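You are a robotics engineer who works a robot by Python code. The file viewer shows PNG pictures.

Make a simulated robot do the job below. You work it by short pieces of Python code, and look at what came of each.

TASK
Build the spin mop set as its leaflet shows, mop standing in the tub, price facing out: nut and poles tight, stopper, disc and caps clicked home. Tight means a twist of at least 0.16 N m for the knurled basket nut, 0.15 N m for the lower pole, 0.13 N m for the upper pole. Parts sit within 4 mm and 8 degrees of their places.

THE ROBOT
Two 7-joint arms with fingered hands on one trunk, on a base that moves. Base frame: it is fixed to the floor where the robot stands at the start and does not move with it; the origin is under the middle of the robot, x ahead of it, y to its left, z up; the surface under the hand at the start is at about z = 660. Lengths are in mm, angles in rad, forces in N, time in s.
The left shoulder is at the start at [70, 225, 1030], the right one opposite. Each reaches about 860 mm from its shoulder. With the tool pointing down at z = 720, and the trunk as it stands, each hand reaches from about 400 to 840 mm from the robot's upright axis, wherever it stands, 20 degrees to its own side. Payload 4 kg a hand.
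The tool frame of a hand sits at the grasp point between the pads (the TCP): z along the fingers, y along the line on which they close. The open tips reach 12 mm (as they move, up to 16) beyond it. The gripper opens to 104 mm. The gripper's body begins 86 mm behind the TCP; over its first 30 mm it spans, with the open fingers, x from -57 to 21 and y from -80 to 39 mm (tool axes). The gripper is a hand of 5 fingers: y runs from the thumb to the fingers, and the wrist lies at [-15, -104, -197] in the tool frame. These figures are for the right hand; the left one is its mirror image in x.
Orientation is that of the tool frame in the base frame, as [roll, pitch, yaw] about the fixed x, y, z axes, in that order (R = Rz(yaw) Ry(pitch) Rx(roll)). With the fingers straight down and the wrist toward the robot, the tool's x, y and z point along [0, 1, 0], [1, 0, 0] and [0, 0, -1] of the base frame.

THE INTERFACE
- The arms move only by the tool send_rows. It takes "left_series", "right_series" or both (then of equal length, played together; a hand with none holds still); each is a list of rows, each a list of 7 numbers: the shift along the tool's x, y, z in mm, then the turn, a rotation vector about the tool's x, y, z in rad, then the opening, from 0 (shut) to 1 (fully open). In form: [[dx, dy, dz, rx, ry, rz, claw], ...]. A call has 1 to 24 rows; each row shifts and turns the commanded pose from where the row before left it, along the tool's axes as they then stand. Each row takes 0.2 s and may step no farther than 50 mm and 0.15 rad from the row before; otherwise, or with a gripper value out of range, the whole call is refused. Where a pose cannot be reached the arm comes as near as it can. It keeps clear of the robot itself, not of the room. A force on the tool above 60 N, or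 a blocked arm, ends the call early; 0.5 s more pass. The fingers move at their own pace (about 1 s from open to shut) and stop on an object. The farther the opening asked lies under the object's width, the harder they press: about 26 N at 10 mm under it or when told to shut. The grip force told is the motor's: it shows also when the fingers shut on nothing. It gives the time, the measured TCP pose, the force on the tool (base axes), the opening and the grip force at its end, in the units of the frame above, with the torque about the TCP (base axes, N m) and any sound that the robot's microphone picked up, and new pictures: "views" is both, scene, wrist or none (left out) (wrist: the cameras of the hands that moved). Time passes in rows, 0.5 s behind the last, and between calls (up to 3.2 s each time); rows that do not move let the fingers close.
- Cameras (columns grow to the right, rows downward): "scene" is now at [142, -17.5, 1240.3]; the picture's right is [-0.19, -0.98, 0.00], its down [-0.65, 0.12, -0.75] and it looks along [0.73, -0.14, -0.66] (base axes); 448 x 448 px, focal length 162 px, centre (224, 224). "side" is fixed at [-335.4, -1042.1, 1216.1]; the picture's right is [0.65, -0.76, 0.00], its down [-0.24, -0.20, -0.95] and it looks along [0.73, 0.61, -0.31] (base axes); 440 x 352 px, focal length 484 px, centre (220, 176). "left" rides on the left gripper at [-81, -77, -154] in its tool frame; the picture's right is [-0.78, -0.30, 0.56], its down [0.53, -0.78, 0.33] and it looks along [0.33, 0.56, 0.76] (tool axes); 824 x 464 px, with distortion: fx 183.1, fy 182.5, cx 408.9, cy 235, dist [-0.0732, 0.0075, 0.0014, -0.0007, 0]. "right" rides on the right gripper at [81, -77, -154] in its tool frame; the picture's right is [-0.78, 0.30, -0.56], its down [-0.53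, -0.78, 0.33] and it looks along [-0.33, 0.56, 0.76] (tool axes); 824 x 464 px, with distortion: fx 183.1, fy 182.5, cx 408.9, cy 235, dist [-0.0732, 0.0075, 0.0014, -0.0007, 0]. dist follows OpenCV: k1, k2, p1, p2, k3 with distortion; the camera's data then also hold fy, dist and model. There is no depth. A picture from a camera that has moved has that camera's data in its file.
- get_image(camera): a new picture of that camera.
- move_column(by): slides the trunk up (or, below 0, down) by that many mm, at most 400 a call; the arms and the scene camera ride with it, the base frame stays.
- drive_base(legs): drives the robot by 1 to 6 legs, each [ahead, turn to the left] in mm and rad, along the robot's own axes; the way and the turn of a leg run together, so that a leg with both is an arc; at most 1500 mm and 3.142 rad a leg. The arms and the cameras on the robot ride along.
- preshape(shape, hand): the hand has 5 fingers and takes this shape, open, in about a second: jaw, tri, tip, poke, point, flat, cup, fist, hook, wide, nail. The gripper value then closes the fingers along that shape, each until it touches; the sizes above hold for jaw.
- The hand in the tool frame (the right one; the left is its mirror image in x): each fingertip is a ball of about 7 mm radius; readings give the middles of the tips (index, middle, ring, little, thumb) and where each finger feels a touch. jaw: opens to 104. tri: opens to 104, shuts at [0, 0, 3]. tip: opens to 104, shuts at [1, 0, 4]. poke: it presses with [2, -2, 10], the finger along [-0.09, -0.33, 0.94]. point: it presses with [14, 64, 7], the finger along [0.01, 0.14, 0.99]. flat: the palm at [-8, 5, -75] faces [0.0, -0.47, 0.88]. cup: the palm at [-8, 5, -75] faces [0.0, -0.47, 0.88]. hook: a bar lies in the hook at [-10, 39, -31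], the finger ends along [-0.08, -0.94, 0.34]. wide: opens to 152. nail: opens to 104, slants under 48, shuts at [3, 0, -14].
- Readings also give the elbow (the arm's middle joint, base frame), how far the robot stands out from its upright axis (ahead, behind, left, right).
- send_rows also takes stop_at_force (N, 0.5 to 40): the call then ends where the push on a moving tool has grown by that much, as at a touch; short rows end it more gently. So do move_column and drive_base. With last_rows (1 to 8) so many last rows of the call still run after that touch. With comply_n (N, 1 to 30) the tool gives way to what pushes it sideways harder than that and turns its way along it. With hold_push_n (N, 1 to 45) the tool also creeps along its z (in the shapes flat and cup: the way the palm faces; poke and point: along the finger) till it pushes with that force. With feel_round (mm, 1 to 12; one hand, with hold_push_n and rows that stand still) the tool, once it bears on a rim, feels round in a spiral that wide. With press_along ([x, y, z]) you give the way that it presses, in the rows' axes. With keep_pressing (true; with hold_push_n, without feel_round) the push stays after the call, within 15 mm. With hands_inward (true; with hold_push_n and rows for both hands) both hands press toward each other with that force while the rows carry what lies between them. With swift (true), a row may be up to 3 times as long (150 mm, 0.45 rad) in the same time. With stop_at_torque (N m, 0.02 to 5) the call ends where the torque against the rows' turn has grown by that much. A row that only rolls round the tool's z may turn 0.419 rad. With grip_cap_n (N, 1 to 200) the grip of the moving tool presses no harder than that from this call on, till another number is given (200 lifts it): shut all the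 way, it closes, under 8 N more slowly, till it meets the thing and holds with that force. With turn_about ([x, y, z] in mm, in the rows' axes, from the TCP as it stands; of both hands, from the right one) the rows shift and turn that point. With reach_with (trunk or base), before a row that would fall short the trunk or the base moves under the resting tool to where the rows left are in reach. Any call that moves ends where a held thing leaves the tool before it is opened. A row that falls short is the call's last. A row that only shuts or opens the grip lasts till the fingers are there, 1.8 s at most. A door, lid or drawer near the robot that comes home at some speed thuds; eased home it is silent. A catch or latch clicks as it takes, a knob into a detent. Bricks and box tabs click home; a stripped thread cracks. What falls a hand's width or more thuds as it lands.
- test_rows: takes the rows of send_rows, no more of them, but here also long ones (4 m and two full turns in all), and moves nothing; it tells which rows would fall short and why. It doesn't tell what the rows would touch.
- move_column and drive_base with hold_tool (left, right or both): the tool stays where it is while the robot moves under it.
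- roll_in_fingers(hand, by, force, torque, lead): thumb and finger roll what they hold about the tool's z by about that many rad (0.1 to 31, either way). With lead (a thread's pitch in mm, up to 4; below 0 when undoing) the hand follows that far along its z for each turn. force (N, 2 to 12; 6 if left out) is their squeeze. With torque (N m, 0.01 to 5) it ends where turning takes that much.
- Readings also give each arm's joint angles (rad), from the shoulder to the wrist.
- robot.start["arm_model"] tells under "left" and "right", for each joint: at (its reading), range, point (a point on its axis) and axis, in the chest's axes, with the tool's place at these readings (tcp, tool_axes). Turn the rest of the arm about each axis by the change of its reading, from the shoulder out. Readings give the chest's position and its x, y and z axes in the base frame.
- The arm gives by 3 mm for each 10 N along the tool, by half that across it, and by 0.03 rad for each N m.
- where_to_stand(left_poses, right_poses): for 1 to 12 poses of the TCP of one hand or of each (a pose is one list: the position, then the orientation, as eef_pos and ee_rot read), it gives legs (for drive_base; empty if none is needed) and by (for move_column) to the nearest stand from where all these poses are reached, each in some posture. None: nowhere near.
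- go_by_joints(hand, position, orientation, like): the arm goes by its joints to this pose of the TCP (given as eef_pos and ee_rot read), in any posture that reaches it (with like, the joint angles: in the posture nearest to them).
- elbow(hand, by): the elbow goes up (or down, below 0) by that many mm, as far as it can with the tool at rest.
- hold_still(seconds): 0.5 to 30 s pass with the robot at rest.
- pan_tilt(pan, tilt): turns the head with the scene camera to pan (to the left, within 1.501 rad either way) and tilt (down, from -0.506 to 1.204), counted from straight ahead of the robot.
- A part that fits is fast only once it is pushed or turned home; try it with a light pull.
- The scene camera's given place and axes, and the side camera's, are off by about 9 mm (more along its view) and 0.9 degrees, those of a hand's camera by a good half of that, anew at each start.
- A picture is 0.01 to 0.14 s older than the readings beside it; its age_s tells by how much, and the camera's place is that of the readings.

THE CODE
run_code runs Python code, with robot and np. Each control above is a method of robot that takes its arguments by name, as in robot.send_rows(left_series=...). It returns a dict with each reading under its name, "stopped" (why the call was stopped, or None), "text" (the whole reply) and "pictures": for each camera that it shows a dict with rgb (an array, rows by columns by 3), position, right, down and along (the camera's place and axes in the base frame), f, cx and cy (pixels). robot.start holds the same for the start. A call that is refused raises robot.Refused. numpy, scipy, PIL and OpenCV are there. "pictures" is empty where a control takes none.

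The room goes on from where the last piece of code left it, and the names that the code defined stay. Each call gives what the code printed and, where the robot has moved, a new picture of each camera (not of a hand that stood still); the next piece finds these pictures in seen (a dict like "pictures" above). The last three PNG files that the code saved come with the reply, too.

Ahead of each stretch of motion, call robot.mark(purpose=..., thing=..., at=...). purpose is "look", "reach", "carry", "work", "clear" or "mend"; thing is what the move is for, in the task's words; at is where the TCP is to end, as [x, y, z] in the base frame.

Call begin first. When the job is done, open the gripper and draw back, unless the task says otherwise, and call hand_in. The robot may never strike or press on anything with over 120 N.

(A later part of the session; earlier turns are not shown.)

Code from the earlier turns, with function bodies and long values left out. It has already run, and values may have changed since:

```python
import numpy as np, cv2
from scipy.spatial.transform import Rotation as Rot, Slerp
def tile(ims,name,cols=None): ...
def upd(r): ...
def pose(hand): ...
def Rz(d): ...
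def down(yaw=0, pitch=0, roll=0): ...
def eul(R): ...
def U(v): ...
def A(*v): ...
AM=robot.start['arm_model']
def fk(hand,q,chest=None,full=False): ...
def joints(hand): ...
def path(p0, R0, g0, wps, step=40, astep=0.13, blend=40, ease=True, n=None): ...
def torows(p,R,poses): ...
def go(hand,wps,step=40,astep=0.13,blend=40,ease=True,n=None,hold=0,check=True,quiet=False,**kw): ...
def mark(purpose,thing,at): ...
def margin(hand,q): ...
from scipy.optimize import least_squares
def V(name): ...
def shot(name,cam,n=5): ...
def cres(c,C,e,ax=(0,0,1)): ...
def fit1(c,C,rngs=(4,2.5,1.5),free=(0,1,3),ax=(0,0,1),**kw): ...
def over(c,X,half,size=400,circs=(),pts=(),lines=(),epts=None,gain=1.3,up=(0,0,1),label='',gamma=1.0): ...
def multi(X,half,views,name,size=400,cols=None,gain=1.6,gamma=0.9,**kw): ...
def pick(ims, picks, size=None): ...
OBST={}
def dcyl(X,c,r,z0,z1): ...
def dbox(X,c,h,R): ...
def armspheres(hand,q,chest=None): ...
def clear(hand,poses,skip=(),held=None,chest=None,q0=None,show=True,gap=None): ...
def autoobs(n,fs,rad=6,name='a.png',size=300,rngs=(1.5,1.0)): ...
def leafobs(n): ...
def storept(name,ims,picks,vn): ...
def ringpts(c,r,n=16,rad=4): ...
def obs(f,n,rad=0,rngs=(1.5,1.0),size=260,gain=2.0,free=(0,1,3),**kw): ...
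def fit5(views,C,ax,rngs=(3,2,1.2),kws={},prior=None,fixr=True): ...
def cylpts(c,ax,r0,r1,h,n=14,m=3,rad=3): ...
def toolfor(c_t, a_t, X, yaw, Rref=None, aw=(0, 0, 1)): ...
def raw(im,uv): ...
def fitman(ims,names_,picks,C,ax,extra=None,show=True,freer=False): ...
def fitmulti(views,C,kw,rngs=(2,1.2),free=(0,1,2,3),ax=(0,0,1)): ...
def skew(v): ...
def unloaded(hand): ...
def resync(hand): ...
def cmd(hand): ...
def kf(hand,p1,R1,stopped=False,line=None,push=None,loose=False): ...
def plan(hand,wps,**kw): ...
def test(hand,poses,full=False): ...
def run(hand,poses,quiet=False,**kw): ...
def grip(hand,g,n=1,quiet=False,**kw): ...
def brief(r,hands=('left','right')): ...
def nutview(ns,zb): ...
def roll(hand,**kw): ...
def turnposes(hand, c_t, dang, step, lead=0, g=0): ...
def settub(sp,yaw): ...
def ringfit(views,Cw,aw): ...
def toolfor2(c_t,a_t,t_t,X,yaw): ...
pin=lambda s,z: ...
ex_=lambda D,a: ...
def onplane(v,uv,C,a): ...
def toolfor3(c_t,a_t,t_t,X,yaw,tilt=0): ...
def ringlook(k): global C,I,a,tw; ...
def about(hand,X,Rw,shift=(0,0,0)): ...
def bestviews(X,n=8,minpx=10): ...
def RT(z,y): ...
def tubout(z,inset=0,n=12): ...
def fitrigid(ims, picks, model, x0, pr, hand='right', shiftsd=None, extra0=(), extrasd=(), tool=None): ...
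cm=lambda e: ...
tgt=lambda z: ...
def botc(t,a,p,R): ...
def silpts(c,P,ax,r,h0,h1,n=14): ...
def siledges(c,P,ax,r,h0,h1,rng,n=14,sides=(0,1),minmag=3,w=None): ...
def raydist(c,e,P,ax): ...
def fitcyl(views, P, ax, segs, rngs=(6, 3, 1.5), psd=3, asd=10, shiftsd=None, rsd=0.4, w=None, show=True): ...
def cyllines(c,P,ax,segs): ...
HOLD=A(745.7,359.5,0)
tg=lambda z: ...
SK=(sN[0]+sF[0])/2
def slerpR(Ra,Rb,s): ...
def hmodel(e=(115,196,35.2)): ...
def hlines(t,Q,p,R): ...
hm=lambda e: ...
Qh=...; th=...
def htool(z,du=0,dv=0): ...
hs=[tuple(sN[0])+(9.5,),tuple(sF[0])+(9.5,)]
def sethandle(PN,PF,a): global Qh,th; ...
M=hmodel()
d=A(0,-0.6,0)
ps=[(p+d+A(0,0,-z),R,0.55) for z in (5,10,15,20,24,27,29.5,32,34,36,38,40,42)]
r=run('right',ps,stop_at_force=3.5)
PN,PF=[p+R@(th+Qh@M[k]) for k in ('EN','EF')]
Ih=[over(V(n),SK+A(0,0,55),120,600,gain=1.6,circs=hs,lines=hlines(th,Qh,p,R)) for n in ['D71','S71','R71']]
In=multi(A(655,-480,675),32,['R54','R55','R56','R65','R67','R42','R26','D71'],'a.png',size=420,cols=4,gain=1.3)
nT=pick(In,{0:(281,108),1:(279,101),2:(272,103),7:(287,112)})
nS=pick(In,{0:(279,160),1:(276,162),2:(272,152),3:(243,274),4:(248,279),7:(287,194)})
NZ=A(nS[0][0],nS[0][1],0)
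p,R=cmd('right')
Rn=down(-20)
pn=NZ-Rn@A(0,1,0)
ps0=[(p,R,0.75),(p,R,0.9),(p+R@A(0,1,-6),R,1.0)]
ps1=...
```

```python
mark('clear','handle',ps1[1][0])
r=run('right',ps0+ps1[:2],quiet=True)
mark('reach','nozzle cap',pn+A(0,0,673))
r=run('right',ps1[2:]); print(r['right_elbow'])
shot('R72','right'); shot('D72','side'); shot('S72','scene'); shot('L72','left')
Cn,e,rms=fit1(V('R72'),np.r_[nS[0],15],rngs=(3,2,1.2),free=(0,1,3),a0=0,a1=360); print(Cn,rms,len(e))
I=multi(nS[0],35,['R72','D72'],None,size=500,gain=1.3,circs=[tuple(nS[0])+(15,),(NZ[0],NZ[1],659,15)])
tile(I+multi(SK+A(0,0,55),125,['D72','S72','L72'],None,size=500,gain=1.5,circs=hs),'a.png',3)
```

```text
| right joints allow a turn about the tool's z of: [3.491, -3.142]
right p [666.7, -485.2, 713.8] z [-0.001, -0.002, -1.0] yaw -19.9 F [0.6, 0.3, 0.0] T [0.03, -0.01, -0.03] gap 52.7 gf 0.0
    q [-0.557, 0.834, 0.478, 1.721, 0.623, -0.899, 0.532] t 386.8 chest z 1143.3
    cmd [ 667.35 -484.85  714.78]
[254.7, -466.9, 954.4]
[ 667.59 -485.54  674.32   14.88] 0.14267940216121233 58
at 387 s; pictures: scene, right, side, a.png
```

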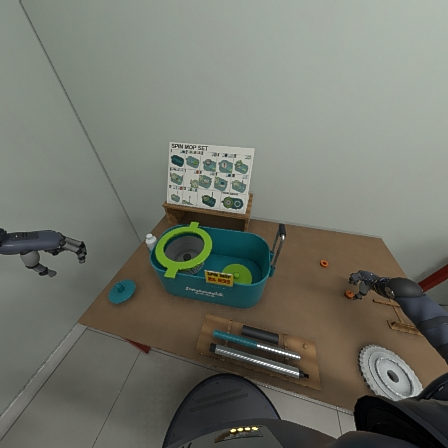

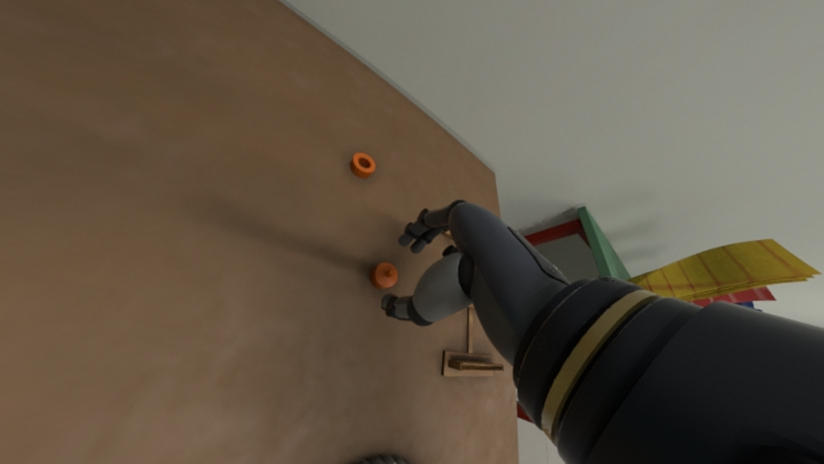

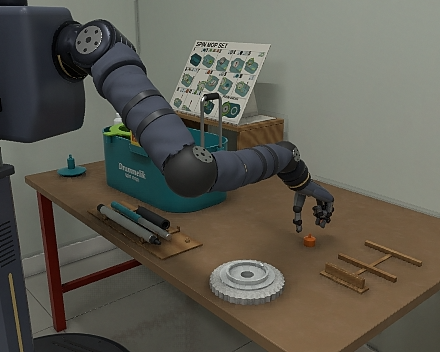

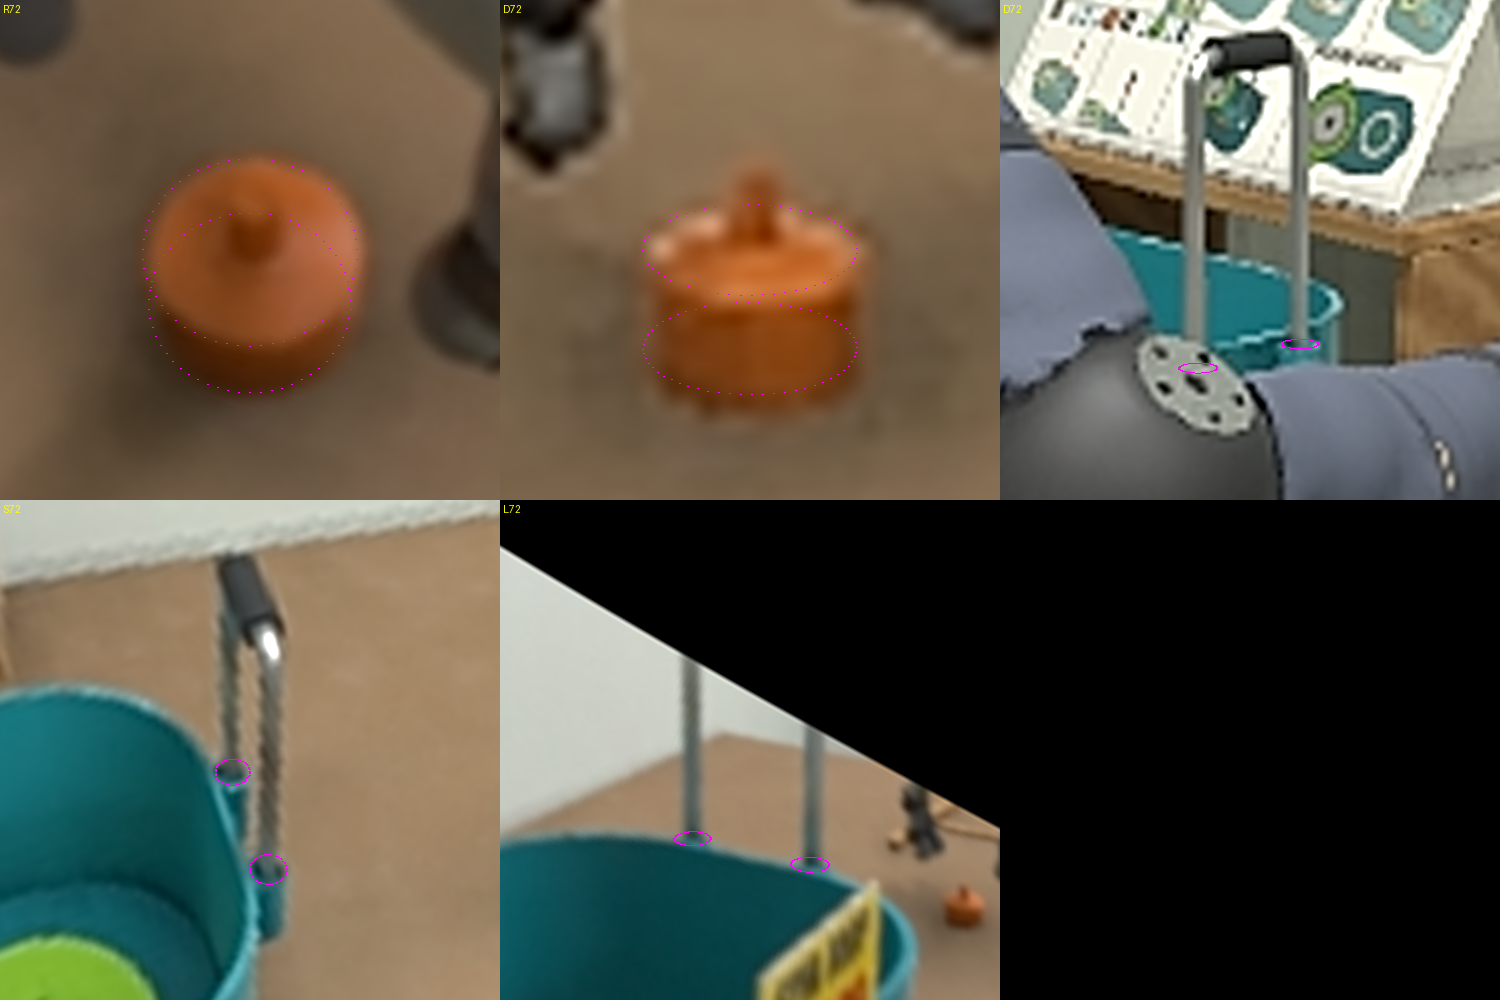

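```python
NZ=A(668.0,-485.3,0); pn=NZ-Rn@A(0,0.7,0)
r=go('right',[(pn+A(0,0,682),Rn,0.42)],step=18,quiet=True)
r=go('right',[(pn+A(0,0,673),Rn,0.40)],step=3,ease=False,stop_at_force=3)
r=grip('right',0.0,grip_cap_n=20); print(r['right_fingertips'])
p,R=cmd('right'); p0n,R0n=pose('right')
mark('carry','nozzle cap',HOLD+A(0,0,885))
r=run('right',[(p+A(0,0,z),R,0) for z in (8,25,50)]); print(r['right_fingertips'])
shot('R73','right'); shot('D73','side'); shot('S73','scene')
p,R=pose('right'); nt=R0n.T@(NZ+A(0,0,674.5)-p0n); print(nt)
In=multi(p,30,['R73','D73','S73'],'a.png',size=600,gain=1.4,circs=[tuple(p+R@nt)+(15,),tuple(p+R@nt-A(0,0,15.5))+(15,)])
```

```text
| right joints allow a turn about the tool's z of: [3.316, -0.524]
right p [666.7, -486.1, 673.7] z [-0.001, 0.0, -1.0] yaw -19.9 F [-0.1, 0.3, 0.6] T [0.01, -0.02, 0.0] gap 42.1 gf 0.2
    q [-0.504, 0.803, 0.386, 1.618, 0.579, -0.803, 0.525] t 389.1 chest z 1143.8
    cmd [ 667.18 -485.33  673.23]
  | right joints allow a turn about the tool's z of: [3.316, -0.524]
right p [666.8, -485.7, 673.7] z [-0.001, 0.0, -1.0] yaw -19.9 F [-0.3, -0.1, 0.7] T [0.0, 0.0, 0.02] gap 22.8 gf 19.8
    q [-0.503, 0.803, 0.386, 1.618, 0.578, -0.803, 0.527] t 390.4 chest z 1143.8 mean force [-0.18, -0.07, 0.5] touch [[6.3, 12.7, 3.9], [-6.0, 13.3, 2.5], None, None, [0.4, -14.6, 1.4]]
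    cmd [ 667.1  -485.41  673.34]
[[9.4, 17.2, 4.0], [-9.1, 17.2, 3.4], [-25.1, -7.1, -56.3], [-36.3, -7.8, -64.3], [0.0, -19.3, 2.0]]
  | right joints allow a turn about the tool's z of: [3.491, -3.142]
right p [665.3, -483.9, 722.7] z [-0.001, -0.002, -1.0] yaw -19.9 F [0.5, -0.6, -0.1] T [0.02, 0.02, -0.01] gap 20.2 gf 20.1
    q [-0.572, 0.846, 0.494, 1.742, 0.63, -0.915, 0.546] t 391.5 chest z 1143.8 touch [[6.7, 12.7, 3.9], [-6.5, 13.3, 2.8], None, None, [-0.3, -14.4, 2.2]]
    cmd [ 666.75 -485.12  723.21]
[[9.4, 17.2, 4.0], [-8.5, 17.6, 4.0], [-25.7, -5.9, -65.8], [-36.6, -6.2, -70.3], [0.0, -19.3, 2.0]]
[ 0.79  0.99 -0.8 ]
at 392 s; pictures: scene, right, side, a.png
```

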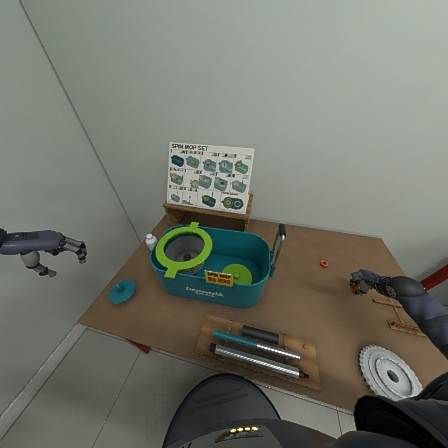

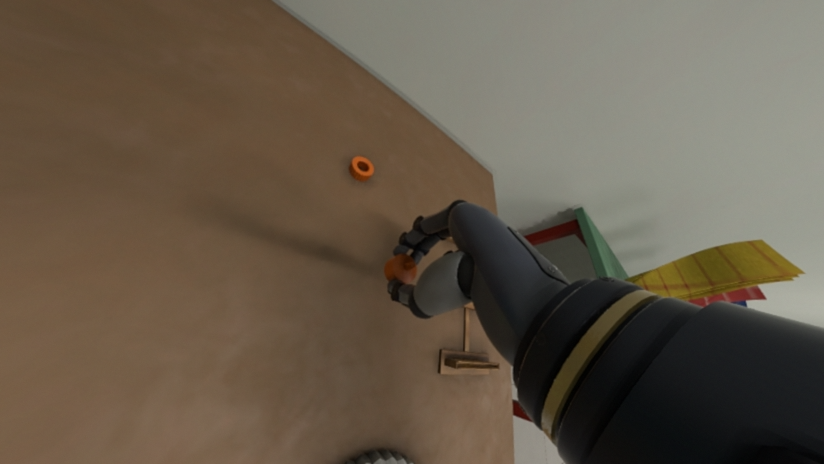

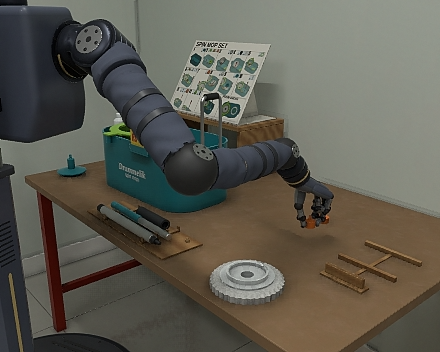

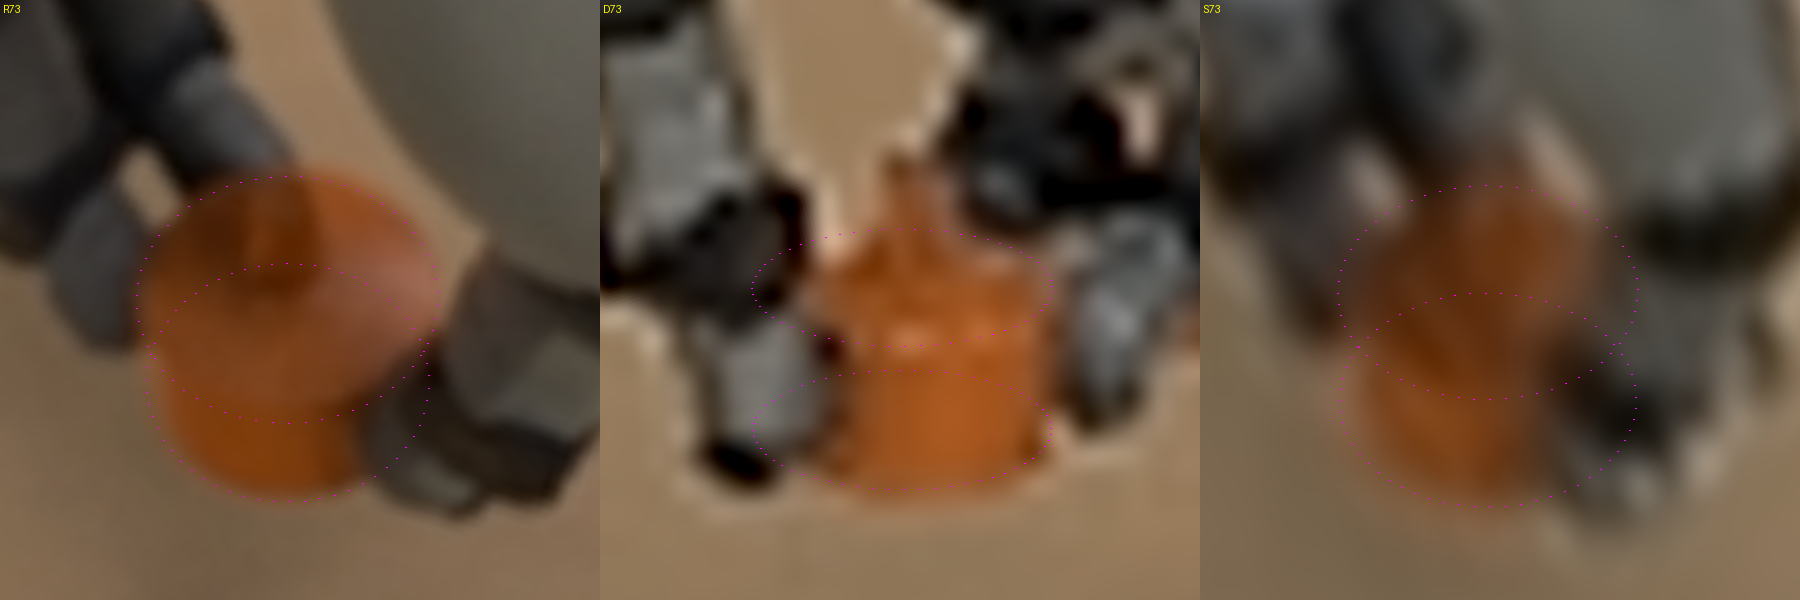

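```python
na_t=R0n.T@A(0,0,1); nb_t=nt-na_t*15.8
OBST.pop('cstand',None)
pe,Re=toolfor(nb_t,na_t,HOLD+A(0,0,897),50)
ps=plan('right',[(A(740,-400,900),down(-10),0),(A(770,-230,1060),down(5),0),(A(765,-20,1065),down(25),0),(pe+A(0,-25,60),Re,0),(pe,Re,0)],step=46,blend=90)
t=test('right',ps+[(pe-A(0,0,32),Re,0)]); print(len(ps),t); clear('right',ps,held=[[0,0,5,18]],gap=25)
if t.startswith('every'):
    r=run('right',ps+[ps[-1]]); print(r['right_elbow'],r['right_fingertips'])
    shot('R74','right'); shot('D74','side'); shot('S74','scene'); shot('L74','left')
    p,R=pose('right')
    In=multi(HOLD+A(0,0,890),40,['R74','L74','S74','D74'],'a.png',size=600,cols=2,gain=1.4,circs=[tuple(p+R@nt)+(15,),tuple(p+R@nb_t)+(15,),(HOLD[0],HOLD[1],882,11.3),(HOLD[0],HOLD[1],856,21.3)])
```

```text
25 every row is in reach
n 25 ikerr 251.1 margin 0.03 qend [-1.12  2.54  1.02  1.93  0.74 -0.35  1.47] | held-bottle 7@24#0, hand-bottle 20@24#0, held-uh 41@11#0, held-ring 44@24#0, hand-uh 44@11#32, held-tub 45@24#0, hand-ring 49@24#32, hand-tub 52@24#32, held-table 59@0#0
  (filter reset, innovation [  15.64 -284.74  129.8 ] [  0.27  -0.31 -18.76] )
  | right hand out of reach, approached as far as the arm can: row 5 (row 5: joint 1, 2 at its end (1 is at the shoulder); short by 40.0 mm and 0.052 rad)
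  | right joints allow a turn about the tool's z of: [0.0, -0.873]
right p [761.3, 73.5, 1041.8] z [0.006, 0.003, -1.0] yaw 31.2 F [0.7, 0.5, -0.3] T [0.02, 0.03, 0.03] gap 20.4 gf 19.4
    q [-1.157, 2.56, 1.302, 1.7, 1.398, -1.059, 0.927] t 396.2 chest z 1143.4 touch [[6.8, 12.3, 3.7], [-6.6, 12.9, 4.1], None, None, [-0.2, -14.1, 1.5]]
    cmd [ 761.3   73.5 1041.8]
[583.5, -289.9, 1255.6] [[8.6, 16.1, 4.4], [-8.6, 16.3, 3.0], [-25.0, -3.8, -65.2], [-36.8, -5.0, -70.5], [0.2, -19.4, 3.5]]
at 396 s; pictures: scene, right, side, a.png
```

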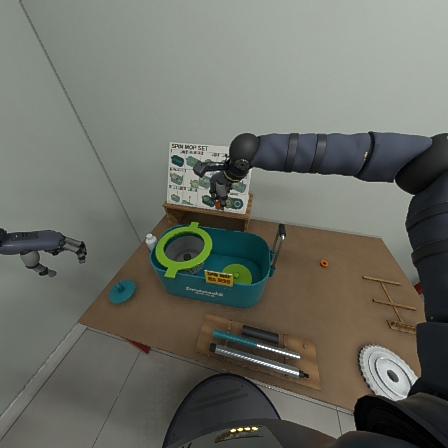

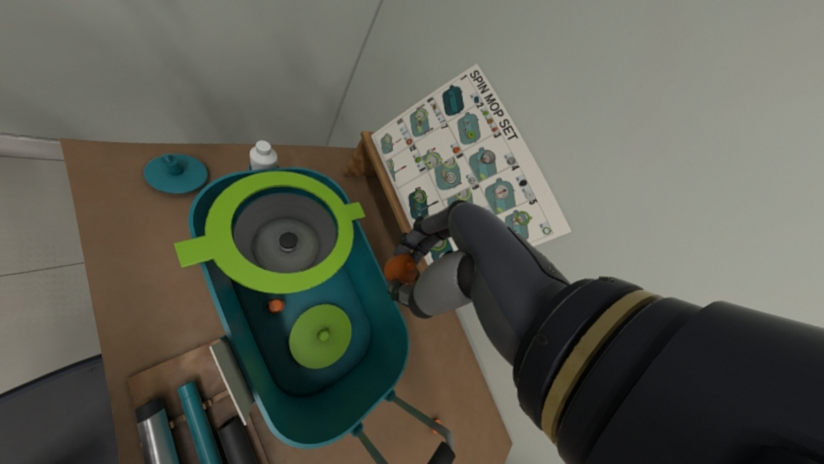

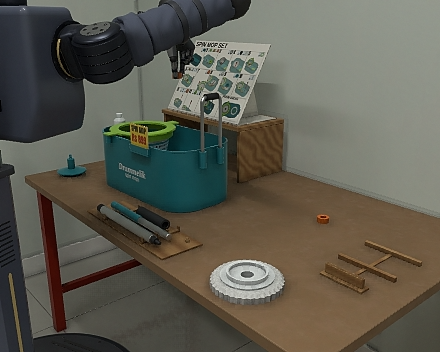

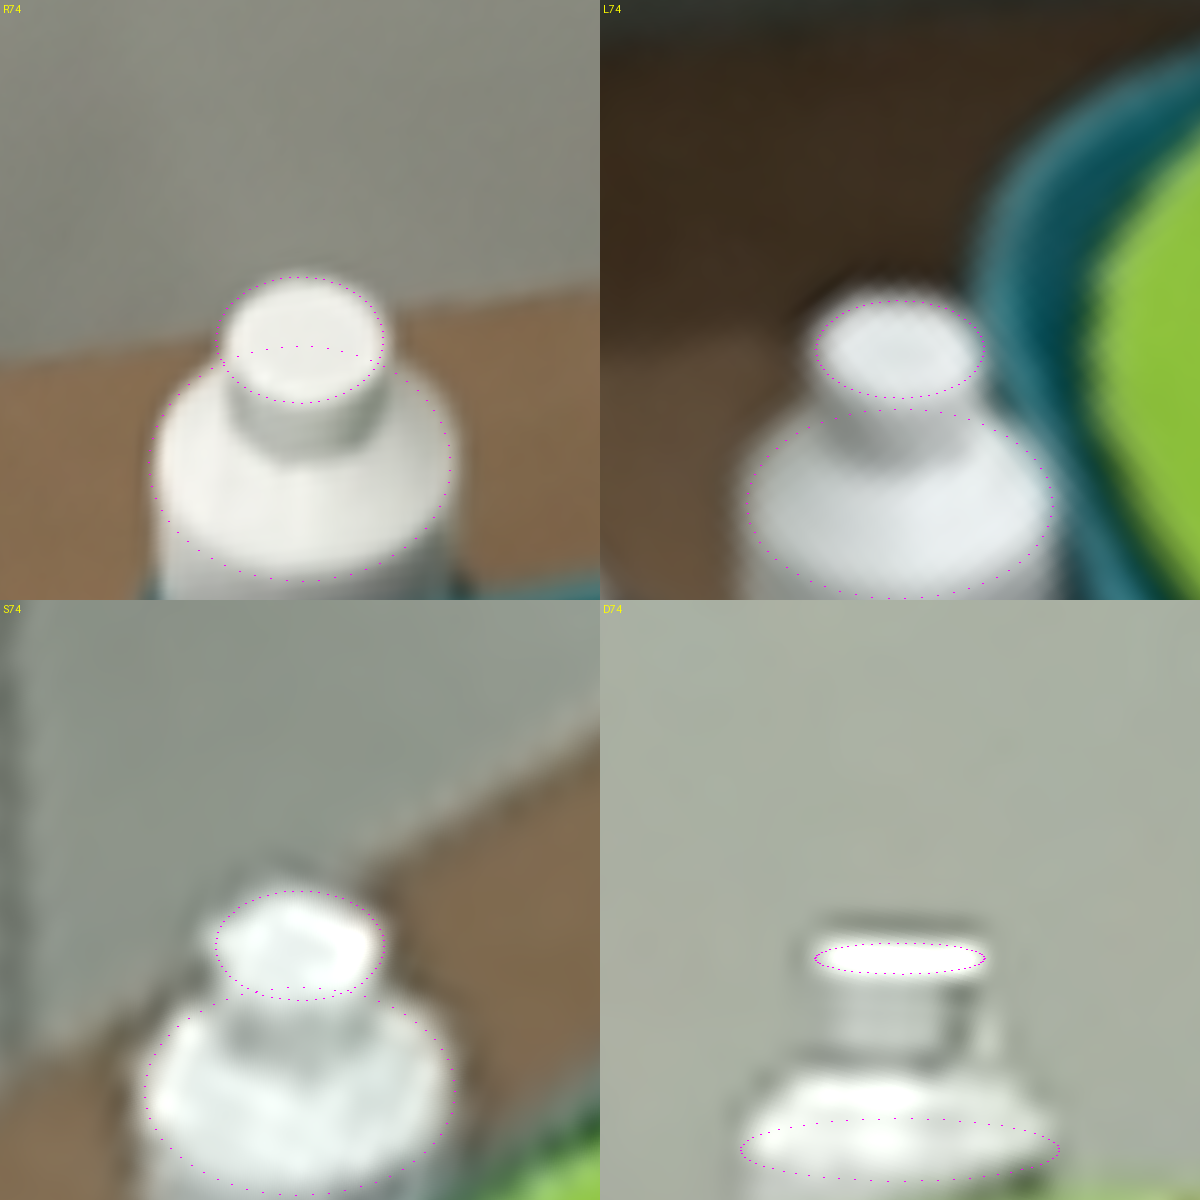

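```python
p,R=cmd('right')
def tchain(hand,wps,step=60,astep=0.2,blend=40):
    p,R=cmd(hand); ps=path(p,R,0,wps,step=step,astep=astep,blend=blend,ease=False)
    if len(ps)>24: ps=path(p,R,0,wps,n=24,blend=blend,ease=False)
    return robot.test_rows(**{hand+'_series':torows(p,R,ps)})['text'].split('\n')[0][:200]
for yb in (-200,-280,-360):
    for xb in (700,760):
        for zb in (890,):
            wps=[(A(xb,yb,zb),down(5),0),(A(765,-20,890),down(25),0),(pe,Re,0),(pe-A(0,0,32),Re,0)]
            print(xb,yb,zb,tchain('right',wps))
```

```text
700 -200 890 right hand would fall short: row 9, 10, 11, 12, 13, 14, 15 (row 9: joint 1, 2 at its end (1 is at the shoulder); short by 5.0 mm and 0.0 rad; another posture of the arm reaches the last pose; with rea
760 -200 890 right hand would fall short: row 9, 10, 11, 12, 13, 14, 15 (row 9: joint 1, 2 at its end (1 is at the shoulder); short by 11.0 mm and 0.017 rad; another posture of the arm reaches the last pose; with 
700 -280 890 right hand would fall short: row 12, 13, 14, 15, 16, 17, 18 (row 12: joint 1, 2 at its end (1 is at the shoulder); short by 16.0 mm and 0.017 rad; another posture of the arm reaches the last pose; wit
760 -280 890 right hand would fall short: row 12, 13, 14, 15, 16, 17 (row 12: joint 1, 2 at its end (1 is at the shoulder); short by 60.0 mm and 0.07 rad; another posture of the arm reaches the last pose; with rea
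700 -360 890 right hand would fall short: row 14, 15, 16, 17, 18, 19, 20 (row 14: joint 1, 2 at its end (1 is at the shoulder); short by 4.0 mm and 0.0 rad; another posture of the arm reaches the last pose; with r
760 -360 890 right hand would fall short: row 14, 15, 16, 17, 18, 19, 20 (row 14: joint 1, 2 at its end (1 is at the shoulder); short by 7.0 mm and 0.0 rad; another posture of the arm reaches the last pose; with r
at 396 s; pictures: scene, side
```

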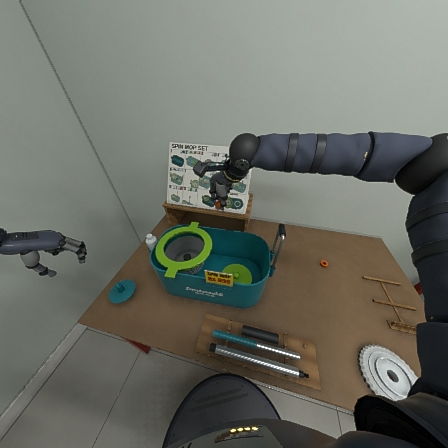

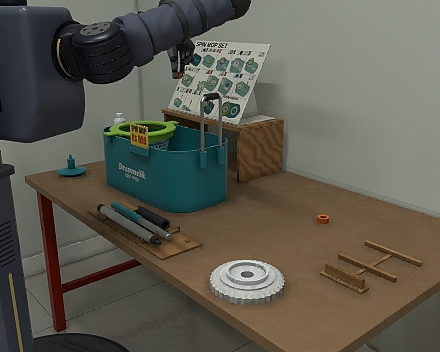

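```python
src=r'''
def elbowcircle(hand,p,R,chest=None):
    q=joints(hand); _,_,pts,_=fk(hand,q,chest,True); S=pts[1]; pp,RR=fk(hand,q,chest); W=p+R@(RR.T@(pts[5]-pp)); return S,W
def ikswivel(hand,p,R,sw,chest=None,flip=None):
    # sw: 0 = elbow straight below the shoulder-wrist line, 90 = out to the arm's own side
    S,W=elbowcircle(hand,p,R,chest); d=W-S; D=np.linalg.norm(d); a=d/D; l1,l2=330.6,310.7
    if D>l1+l2-1: return None
    x=(l1*l1-l2*l2+D*D)/(2*D); h=np.sqrt(max(l1*l1-x*x,0)); dn=U(A(0,0,-1)+a*a[2]); sd=np.cross(a,A(0,0,1)); sd=U(sd)*(1 if hand=='right' else -1)
    E=S+a*x+h*(dn*np.cos(np.radians(sw))+sd*np.sin(np.radians(sw))); lo,hi=np.array(AM[hand]['range']).T; out=[]
    def f(q):
        pp,RR,pts,_=fk(hand,q,chest,True); return np.r_[pp-p,200*Rot.from_matrix(R@RR.T).as_rotvec(),0.15*(pts[3]-E)]
    for q5,q6,q7 in ((0.6,-1,0.6),(1.8,-1,0),(-1,-1,2),(0.6,0.6,0.6),(-2,1,-2)):
        if flip is not None and (q6>0)!=flip: continue
        o=least_squares(f,[0.5,0.6,-0.5,1.5,q5,q6,q7],bounds=(lo+0.01,np.r_[hi[0],1.56,hi[2:]]-0.01),max_nfev=40)
        if np.linalg.norm(o.fun[:6])<2 and np.linalg.norm(o.fun[6:])<6: out.append(o.x)
    return max(out,key=lambda q:margin(hand,q)) if out else None
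'''
open('lib8.py','w').write(src); exec(src)
q0=joints('right'); p,R=pose('right')
for tgt_,yw in ((A(720,-280,920),5),(A(740,-200,920),15),(A(760,-100,920),25)):
  for sw in (45,60,75):
    q=ikswivel('right',tgt_,down(yw),sw,flip=False)
    if q is None: print(tgt_,sw,None); continue
    P=np.array([fk('right',q0+(q-q0)*s)[0] for s in np.linspace(0,1,21)]); d=U(tgt_-p); dev=np.linalg.norm((P-p)-np.outer(np.clip((P-p)@d,0,np.linalg.norm(tgt_-p)),d),axis=1)
    tl=max(np.degrees(np.arccos(-fk('right',q0+(q-q0)*s)[1][2,2])) for s in np.linspace(0,1,21))
    print(tgt_,sw,q,'dev %.0f'%dev.max(),'min',P.min(0),'max',P.max(0),'tilt %.0f'%tl)
```

```text
code156:25: RuntimeWarning: invalid value encountered in arccos
  tl=max(np.degrees(np.arccos(-fk('right',q0+(q-q0)*s)[1][2,2])) for s in np.linspace(0,1,21))
[ 720. -280.  920.] 45 [ 0.14  0.87  0.24  2.12  0.77 -1.63  0.41] dev 192 min [ 719.64 -400.27  920.  ] max [ 822.58   72.3  1102.93] tilt 18
[ 720. -280.  920.] 60 [ 0.06  1.09  0.16  2.12  0.88 -1.46  0.57] dev 170 min [ 720.   -367.57  920.  ] max [ 819.61   72.3  1088.05] tilt 16
[ 720. -280.  920.] 75 [-0.02  1.31  0.09  2.12  0.97 -1.27  0.71] dev 150 min [ 720.   -336.07  920.  ] max [ 816.72   72.3  1073.65] tilt 15
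[ 740. -200.  920.] 45 [ 0.38  0.83 -0.06  2.07  0.77 -1.62  0.4 ] dev 234 min [ 737.   -401.76  916.92] max [ 826.39   72.3  1104.45] tilt 19
[ 740. -200.  920.] 60 [ 0.44  1.04 -0.25  2.07  0.88 -1.45  0.56] dev 216 min [ 740.   -377.14  920.  ] max [ 825.36   72.3  1098.42] tilt 18
[ 740. -200.  920.] 75 [ 0.66  1.24 -0.6   2.07  0.97 -1.26  0.7 ] dev 216 min [ 740.   -369.92  920.  ] max [ 826.12   72.3  1099.99] tilt 18
[ 760. -100.  920.] 45 [ 0.64  0.71 -0.38  1.96  0.74 -1.59  0.4 ] dev 335 min [ 753.74 -418.67  897.1 ] max [ 834.83   72.3  1107.63] tilt 18
[ 760. -100.  920.] 60 [ 0.79  0.89 -0.64  1.96  0.87 -1.43  0.56] dev 322 min [ 760.   -401.96  906.31] max [ 833.91   72.3  1106.39] tilt 17
[ 760. -100.  920.] 75 [ 1.06  1.03 -1.03  1.96  0.97 -1.25  0.7 ] dev 322 min [ 760.   -398.24  911.57] max [ 834.64   72.3  1110.29] tilt 17
at 396 s; pictures: none, as the robot has not moved
```

```python
X=A(720,-290,1078)
mark('mend','nozzle cap',X)
r=upd(robot.move_column(by=160)); resync('right'); resync('left')
q=ikswivel('right',X,down(5),55,flip=False); print(q)
r=upd(robot.go_by_joints(hand='right',position=X.tolist(),orientation=eul(down(5)),like=q.tolist())); brief(r,('right',)); resync('right'); print(r['right_elbow'])
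ps=plan('right',[(A(760,-20,1062),down(27),0),(pe+A(0,0,160),Re,0)],step=46,blend=120)
print(len(ps),test('right',ps+[(pe+A(0,0,128),Re,0)])); clear('right',ps,held=[[0,0,5,18]],gap=25)
```

```text
[ 0.04  1.02  0.24  2.11  0.86 -1.5   0.49]
right p [721.2, -290.1, 1077.9] z [-0.003, -0.003, -1.0] yaw 4.9 F [0.5, 0.1, 0.1] T [-0.01, 0.0, -0.01] gap 20.3 gf 20.5
    q [0.049, 1.021, 0.225, 2.107, 0.86, -1.504, 0.492] t 402.1 chest z 1303.6 touch [[5.9, 12.1, 2.6], [-7.6, 14.0, 4.3], None, None, [0.0, -14.3, 2.1]]
[384.6, -465.8, 1136.2]
16 every row is in reach
n 16 ikerr 0.2 margin 0.03 qend [ 1.25 -0.37 -0.84  0.65  0.57 -1.14  0.21] | held-uh 37@3#0, hand-uh 48@3#32
at 402 s; pictures: scene, right, left, side
```

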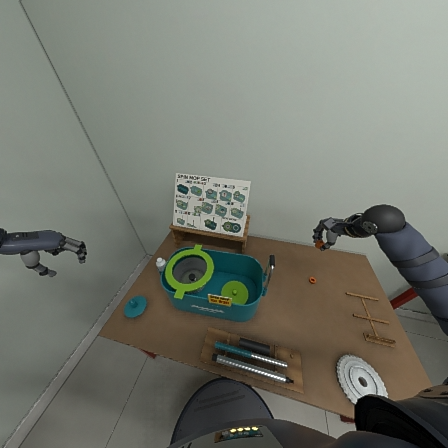

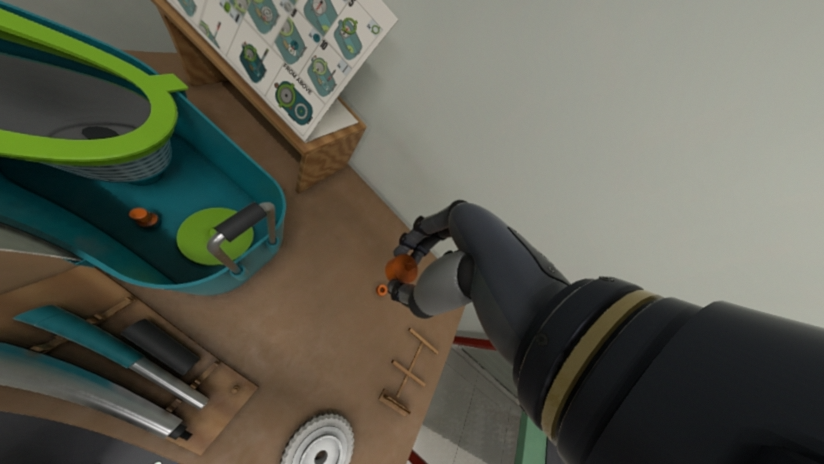

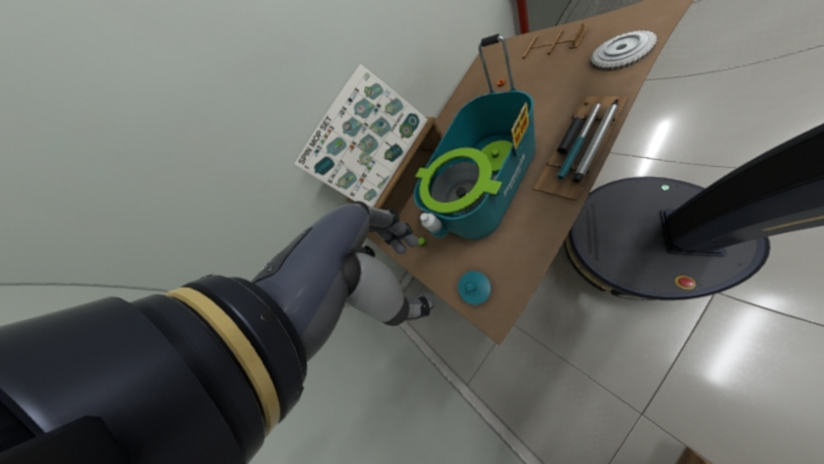

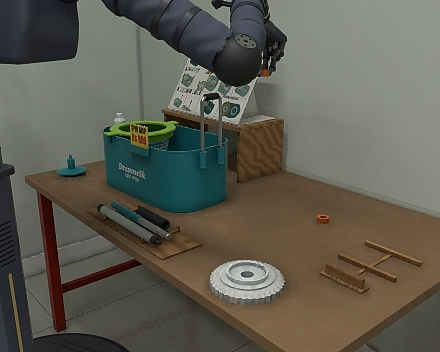

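```python
mark('carry','nozzle cap',HOLD+A(0,0,885))
ps=plan('right',[(A(760,-20,1072),down(27),0),(pe+A(0,0,175),Re,0)],step=46,blend=120)
t=test('right',ps+[(pe+A(0,0,143),Re,0)]); print(t)
r=run('right',ps); print(r['right_elbow'])
if np.linalg.norm(cmd('right')[0]-(pe+A(0,0,175)))<6:
    r=upd(robot.move_column(by=-175)); brief(r,('right',)); resync('right'); resync('left')
    shot('R75','right'); shot('D75','side'); shot('S75','scene'); shot('L75','left')
    p,R=pose('right')
    In=multi(HOLD+A(0,0,890),40,['R75','L75','S75','D75'],'a.png',size=600,cols=2,gain=1.4,circs=[tuple(p+R@nt)+(15,),tuple(p+R@nb_t)+(15,),(HOLD[0],HOLD[1],882,11.3),(HOLD[0],HOLD[1],856,21.3)])
```

```text
every row is in reach
  | right joints allow a turn about the tool's z of: [0.349, -0.349]
right p [741.8, 360.9, 1089.1] z [-0.001, -0.003, -1.0] yaw 50.1 F [-0.1, -0.1, -0.5] T [0.01, 0.0, -0.02] gap 20.3 gf 20.3
    q [1.389, -0.3, -1.182, 0.682, 0.909, -1.089, 0.34] t 405.8 chest z 1304.0 touch [[6.6, 12.4, 3.3], [-8.0, 14.2, 2.9], None, None, [-0.3, -13.9, 2.5]]
    cmd [ 742.96  359.2  1088.  ]
[550.8, -10.1, 1254.0]
right p [740.2, 358.7, 914.5] z [0.003, -0.0, -1.0] yaw 50.1 F [-0.6, 0.4, -0.3] T [0.02, -0.03, 0.01] gap 20.3 gf 19.9
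    q [1.389, -0.298, -1.185, 0.686, 0.911, -1.089, 0.344] t 408.3 chest z 1128.7 touch [[7.1, 13.1, 3.1], [-6.7, 12.7, 4.2], None, None, [1.0, -14.5, 2.9]]
at 408 s; pictures: scene, right, left, side, a.png
```

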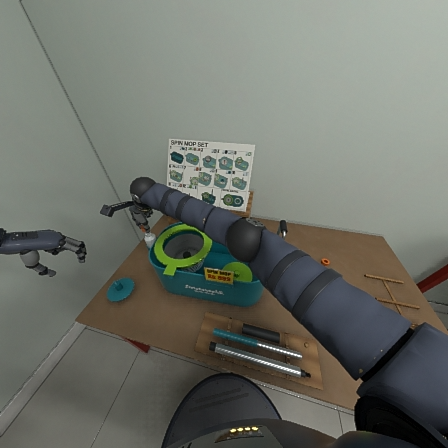

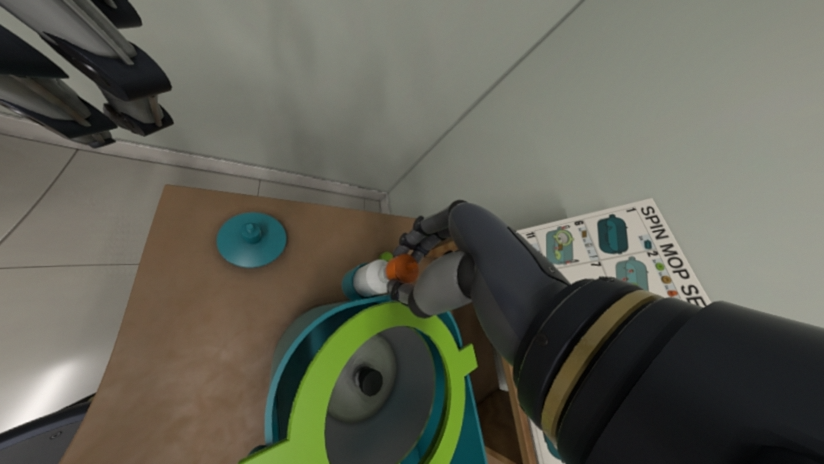

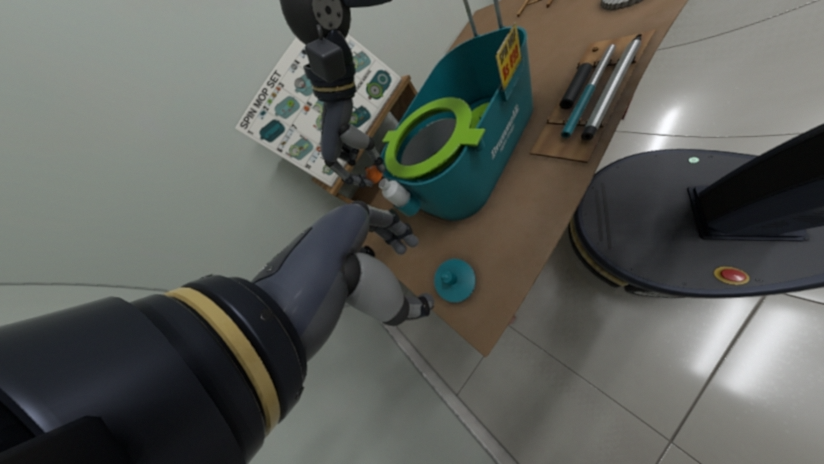

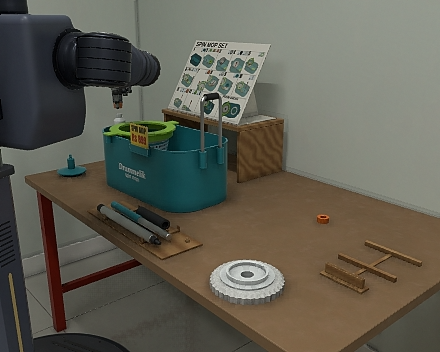

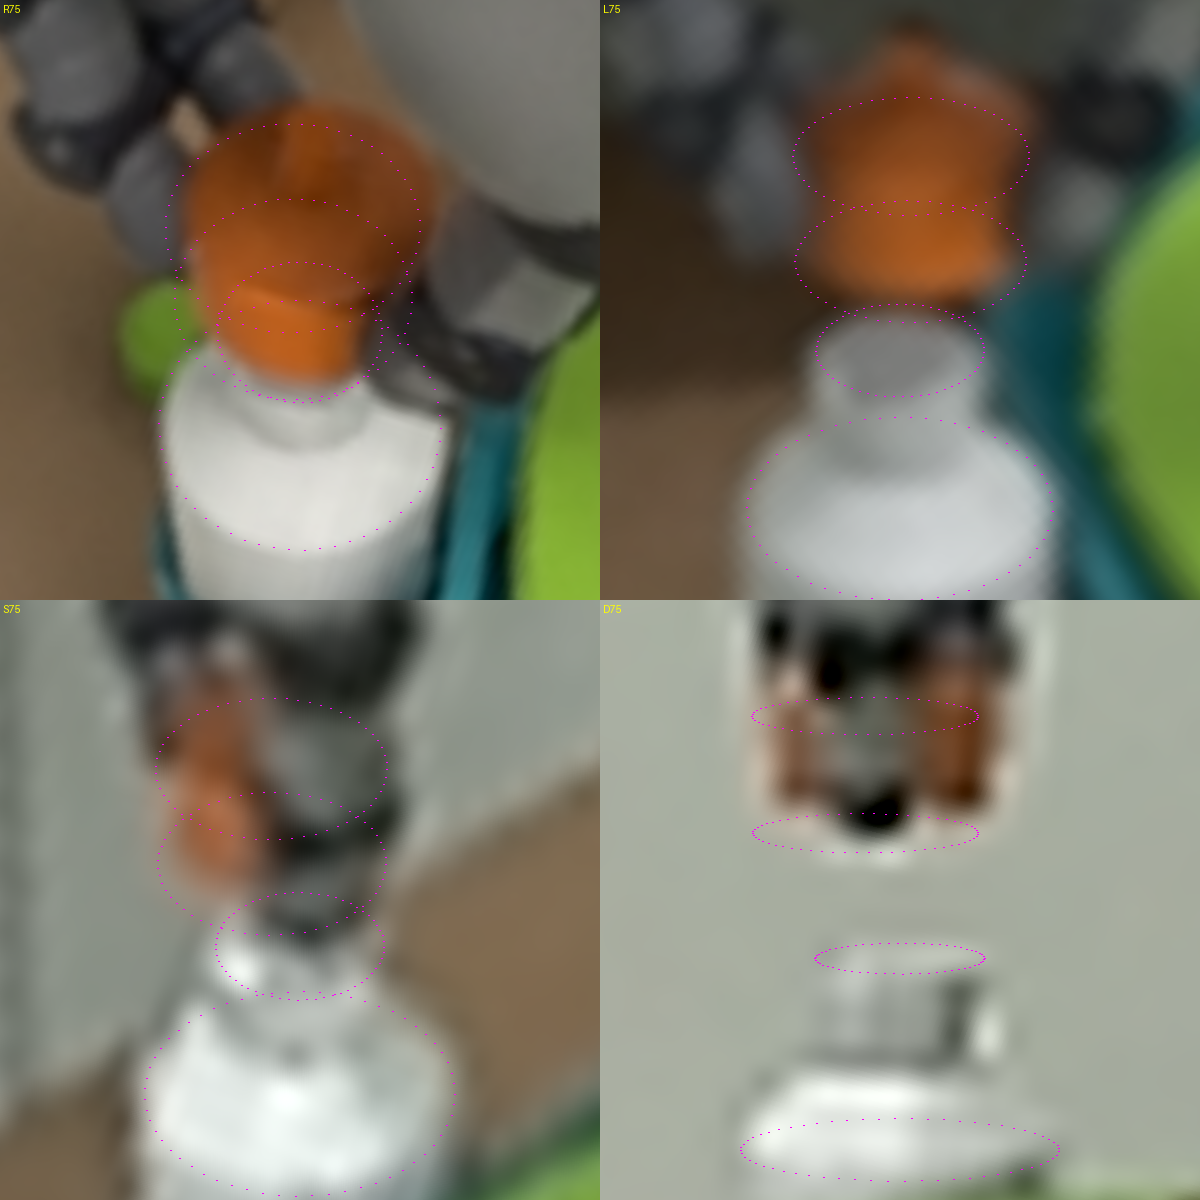

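```python
src=r'''
def fitround(ims,circ_picks,sil_picks,C,ax,psd=5,asd=8,shiftsd=None,show=True):
    # circ_picks: [(i,h,r,[(u,v)..],sd)], sil_picks: [(i,r,[(u,v)..],sd)]; h along ax from C
    C=np.array(C,float); ax=U(ax); e1=U(np.cross(ax,[0.3,1,0.1])); e2=np.cross(ax,e1); idx=sorted({k[0] for k in circ_picks}|{k[0] for k in sil_picks})
    un=lambda x:(C+x[:3],U(ax+np.radians(x[3])*e1+np.radians(x[4])*e2))
    def f(x):
        Q,a=un(x); r=[x[:3]/psd,x[3:5]/asd]; sh={i:x[5+3*j:8+3*j] for j,i in enumerate(idx)}
        for i in idx: r.append(sh[i]/(shiftsd or {}).get(i,0.5))
        for i,h,rr,pk,sd in circ_picks:
            v=ims[i].v; r.append(cres(v,np.r_[Q+sh[i]+a*h,rr],np.array(pk,float),a)*np.linalg.norm(Q-v['position'])/v['f']/sd)
        for i,rr,pk,sd in sil_picks: r.append((raydist(ims[i].v,np.array(pk,float),Q+sh[i],a)-rr)/sd)
        return np.concatenate(r)
    o=least_squares(f,np.zeros(5+3*len(idx)),loss='soft_l1'); Q,a=un(o.x); sd=np.sqrt(np.diag(np.linalg.inv(o.jac.T@o.jac)))
    if show: print('round',Q,np.round(a,3).tolist(),'sd',sd[:5],'cost %.1f'%o.cost)
    return Q,a
'''
open('lib9.py','w').write(src); exec(src)
p,R=pose('right')
Cc,ac=fitround(In,[(0,0,15,[(185,205),(205,143),(260,108),(320,100),(385,122),(430,170),(440,205),(210,265),(255,297),(310,309),(360,300)],0.5),(0,-15.8,15,[(215,335),(250,368),(300,381),(340,374)],0.5),(1,-15.8,15,[(225,280),(270,299),(312,305),(360,300),(400,282)],0.8),(1,0,15,[(205,112),(438,112)],1.0),(3,-15.8,15,[(185,207),(370,212)],1.2)],
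   [(3,15,[(165,140),(165,190),(403,140),(403,190)],1.0),(2,15,[(160,180),(162,240)],1.2),(1,15,[(205,240),(428,250)],1.2)],p+R@nt+A(0,0,3),A(0,0,1))
print(R.T@(Cc-p),R.T@ac,Cc-ac*15.8)
Cb,E=fitmulti(['R74','L74'],np.r_[HOLD[:2],882,11.5],dict(n=40),rngs=(1.5,1.0))
Tb,ab=fitcyl(['R75','R74','L75'],HOLD+A(0,0,882),A(0,0,-1),{'R75':[(21.3,28,55,(0,))],'R74':[(21.3,27,45)],'L75':[(21.3,28,65)]},rngs=(2,1.2),asd=1.5)
In=multi(HOLD+A(0,0,890),40,['R75','L75','S75','D75'],'a.png',size=600,cols=2,gain=1.4,circs=[tuple(Cc)+(15,ac),tuple(Cc-ac*15.8)+(15,ac),tuple(Cb),(Cb[0],Cb[1],Cb[2]-12,11),(Cb[0],Cb[1],Cb[2]-25,21.3)])
```

```text
round [741.96 358.21 917.21] [0.006, -0.022, 1.0] sd [0.67 0.54 0.68 1.23 2.03] cost 5.7
[-1.67  0.76 -2.71] [-0.02 -0.01 -1.  ] [741.86 358.56 901.42]
[746.69 359.47 881.23  11.05] {'R74': (40, 0.09), 'L74': (40, 0.29)}
cyl [746.58 359.21 882.  ] [-0.007, 0.008, -1.0] sd [0.86 0.76 0.97 0.65] shifts [[0.0, -0.2, -0.0, -0.1], [0.0, 0.0, -0.0, -0.1], [-0.0, 0.2, 0.0, 0.4]] {('R75', 0): (14, 0.06), ('R74', 0): (22, 0.11), ('L75', 0): (28, 0.12)}
at 408 s; pictures: a.png
```

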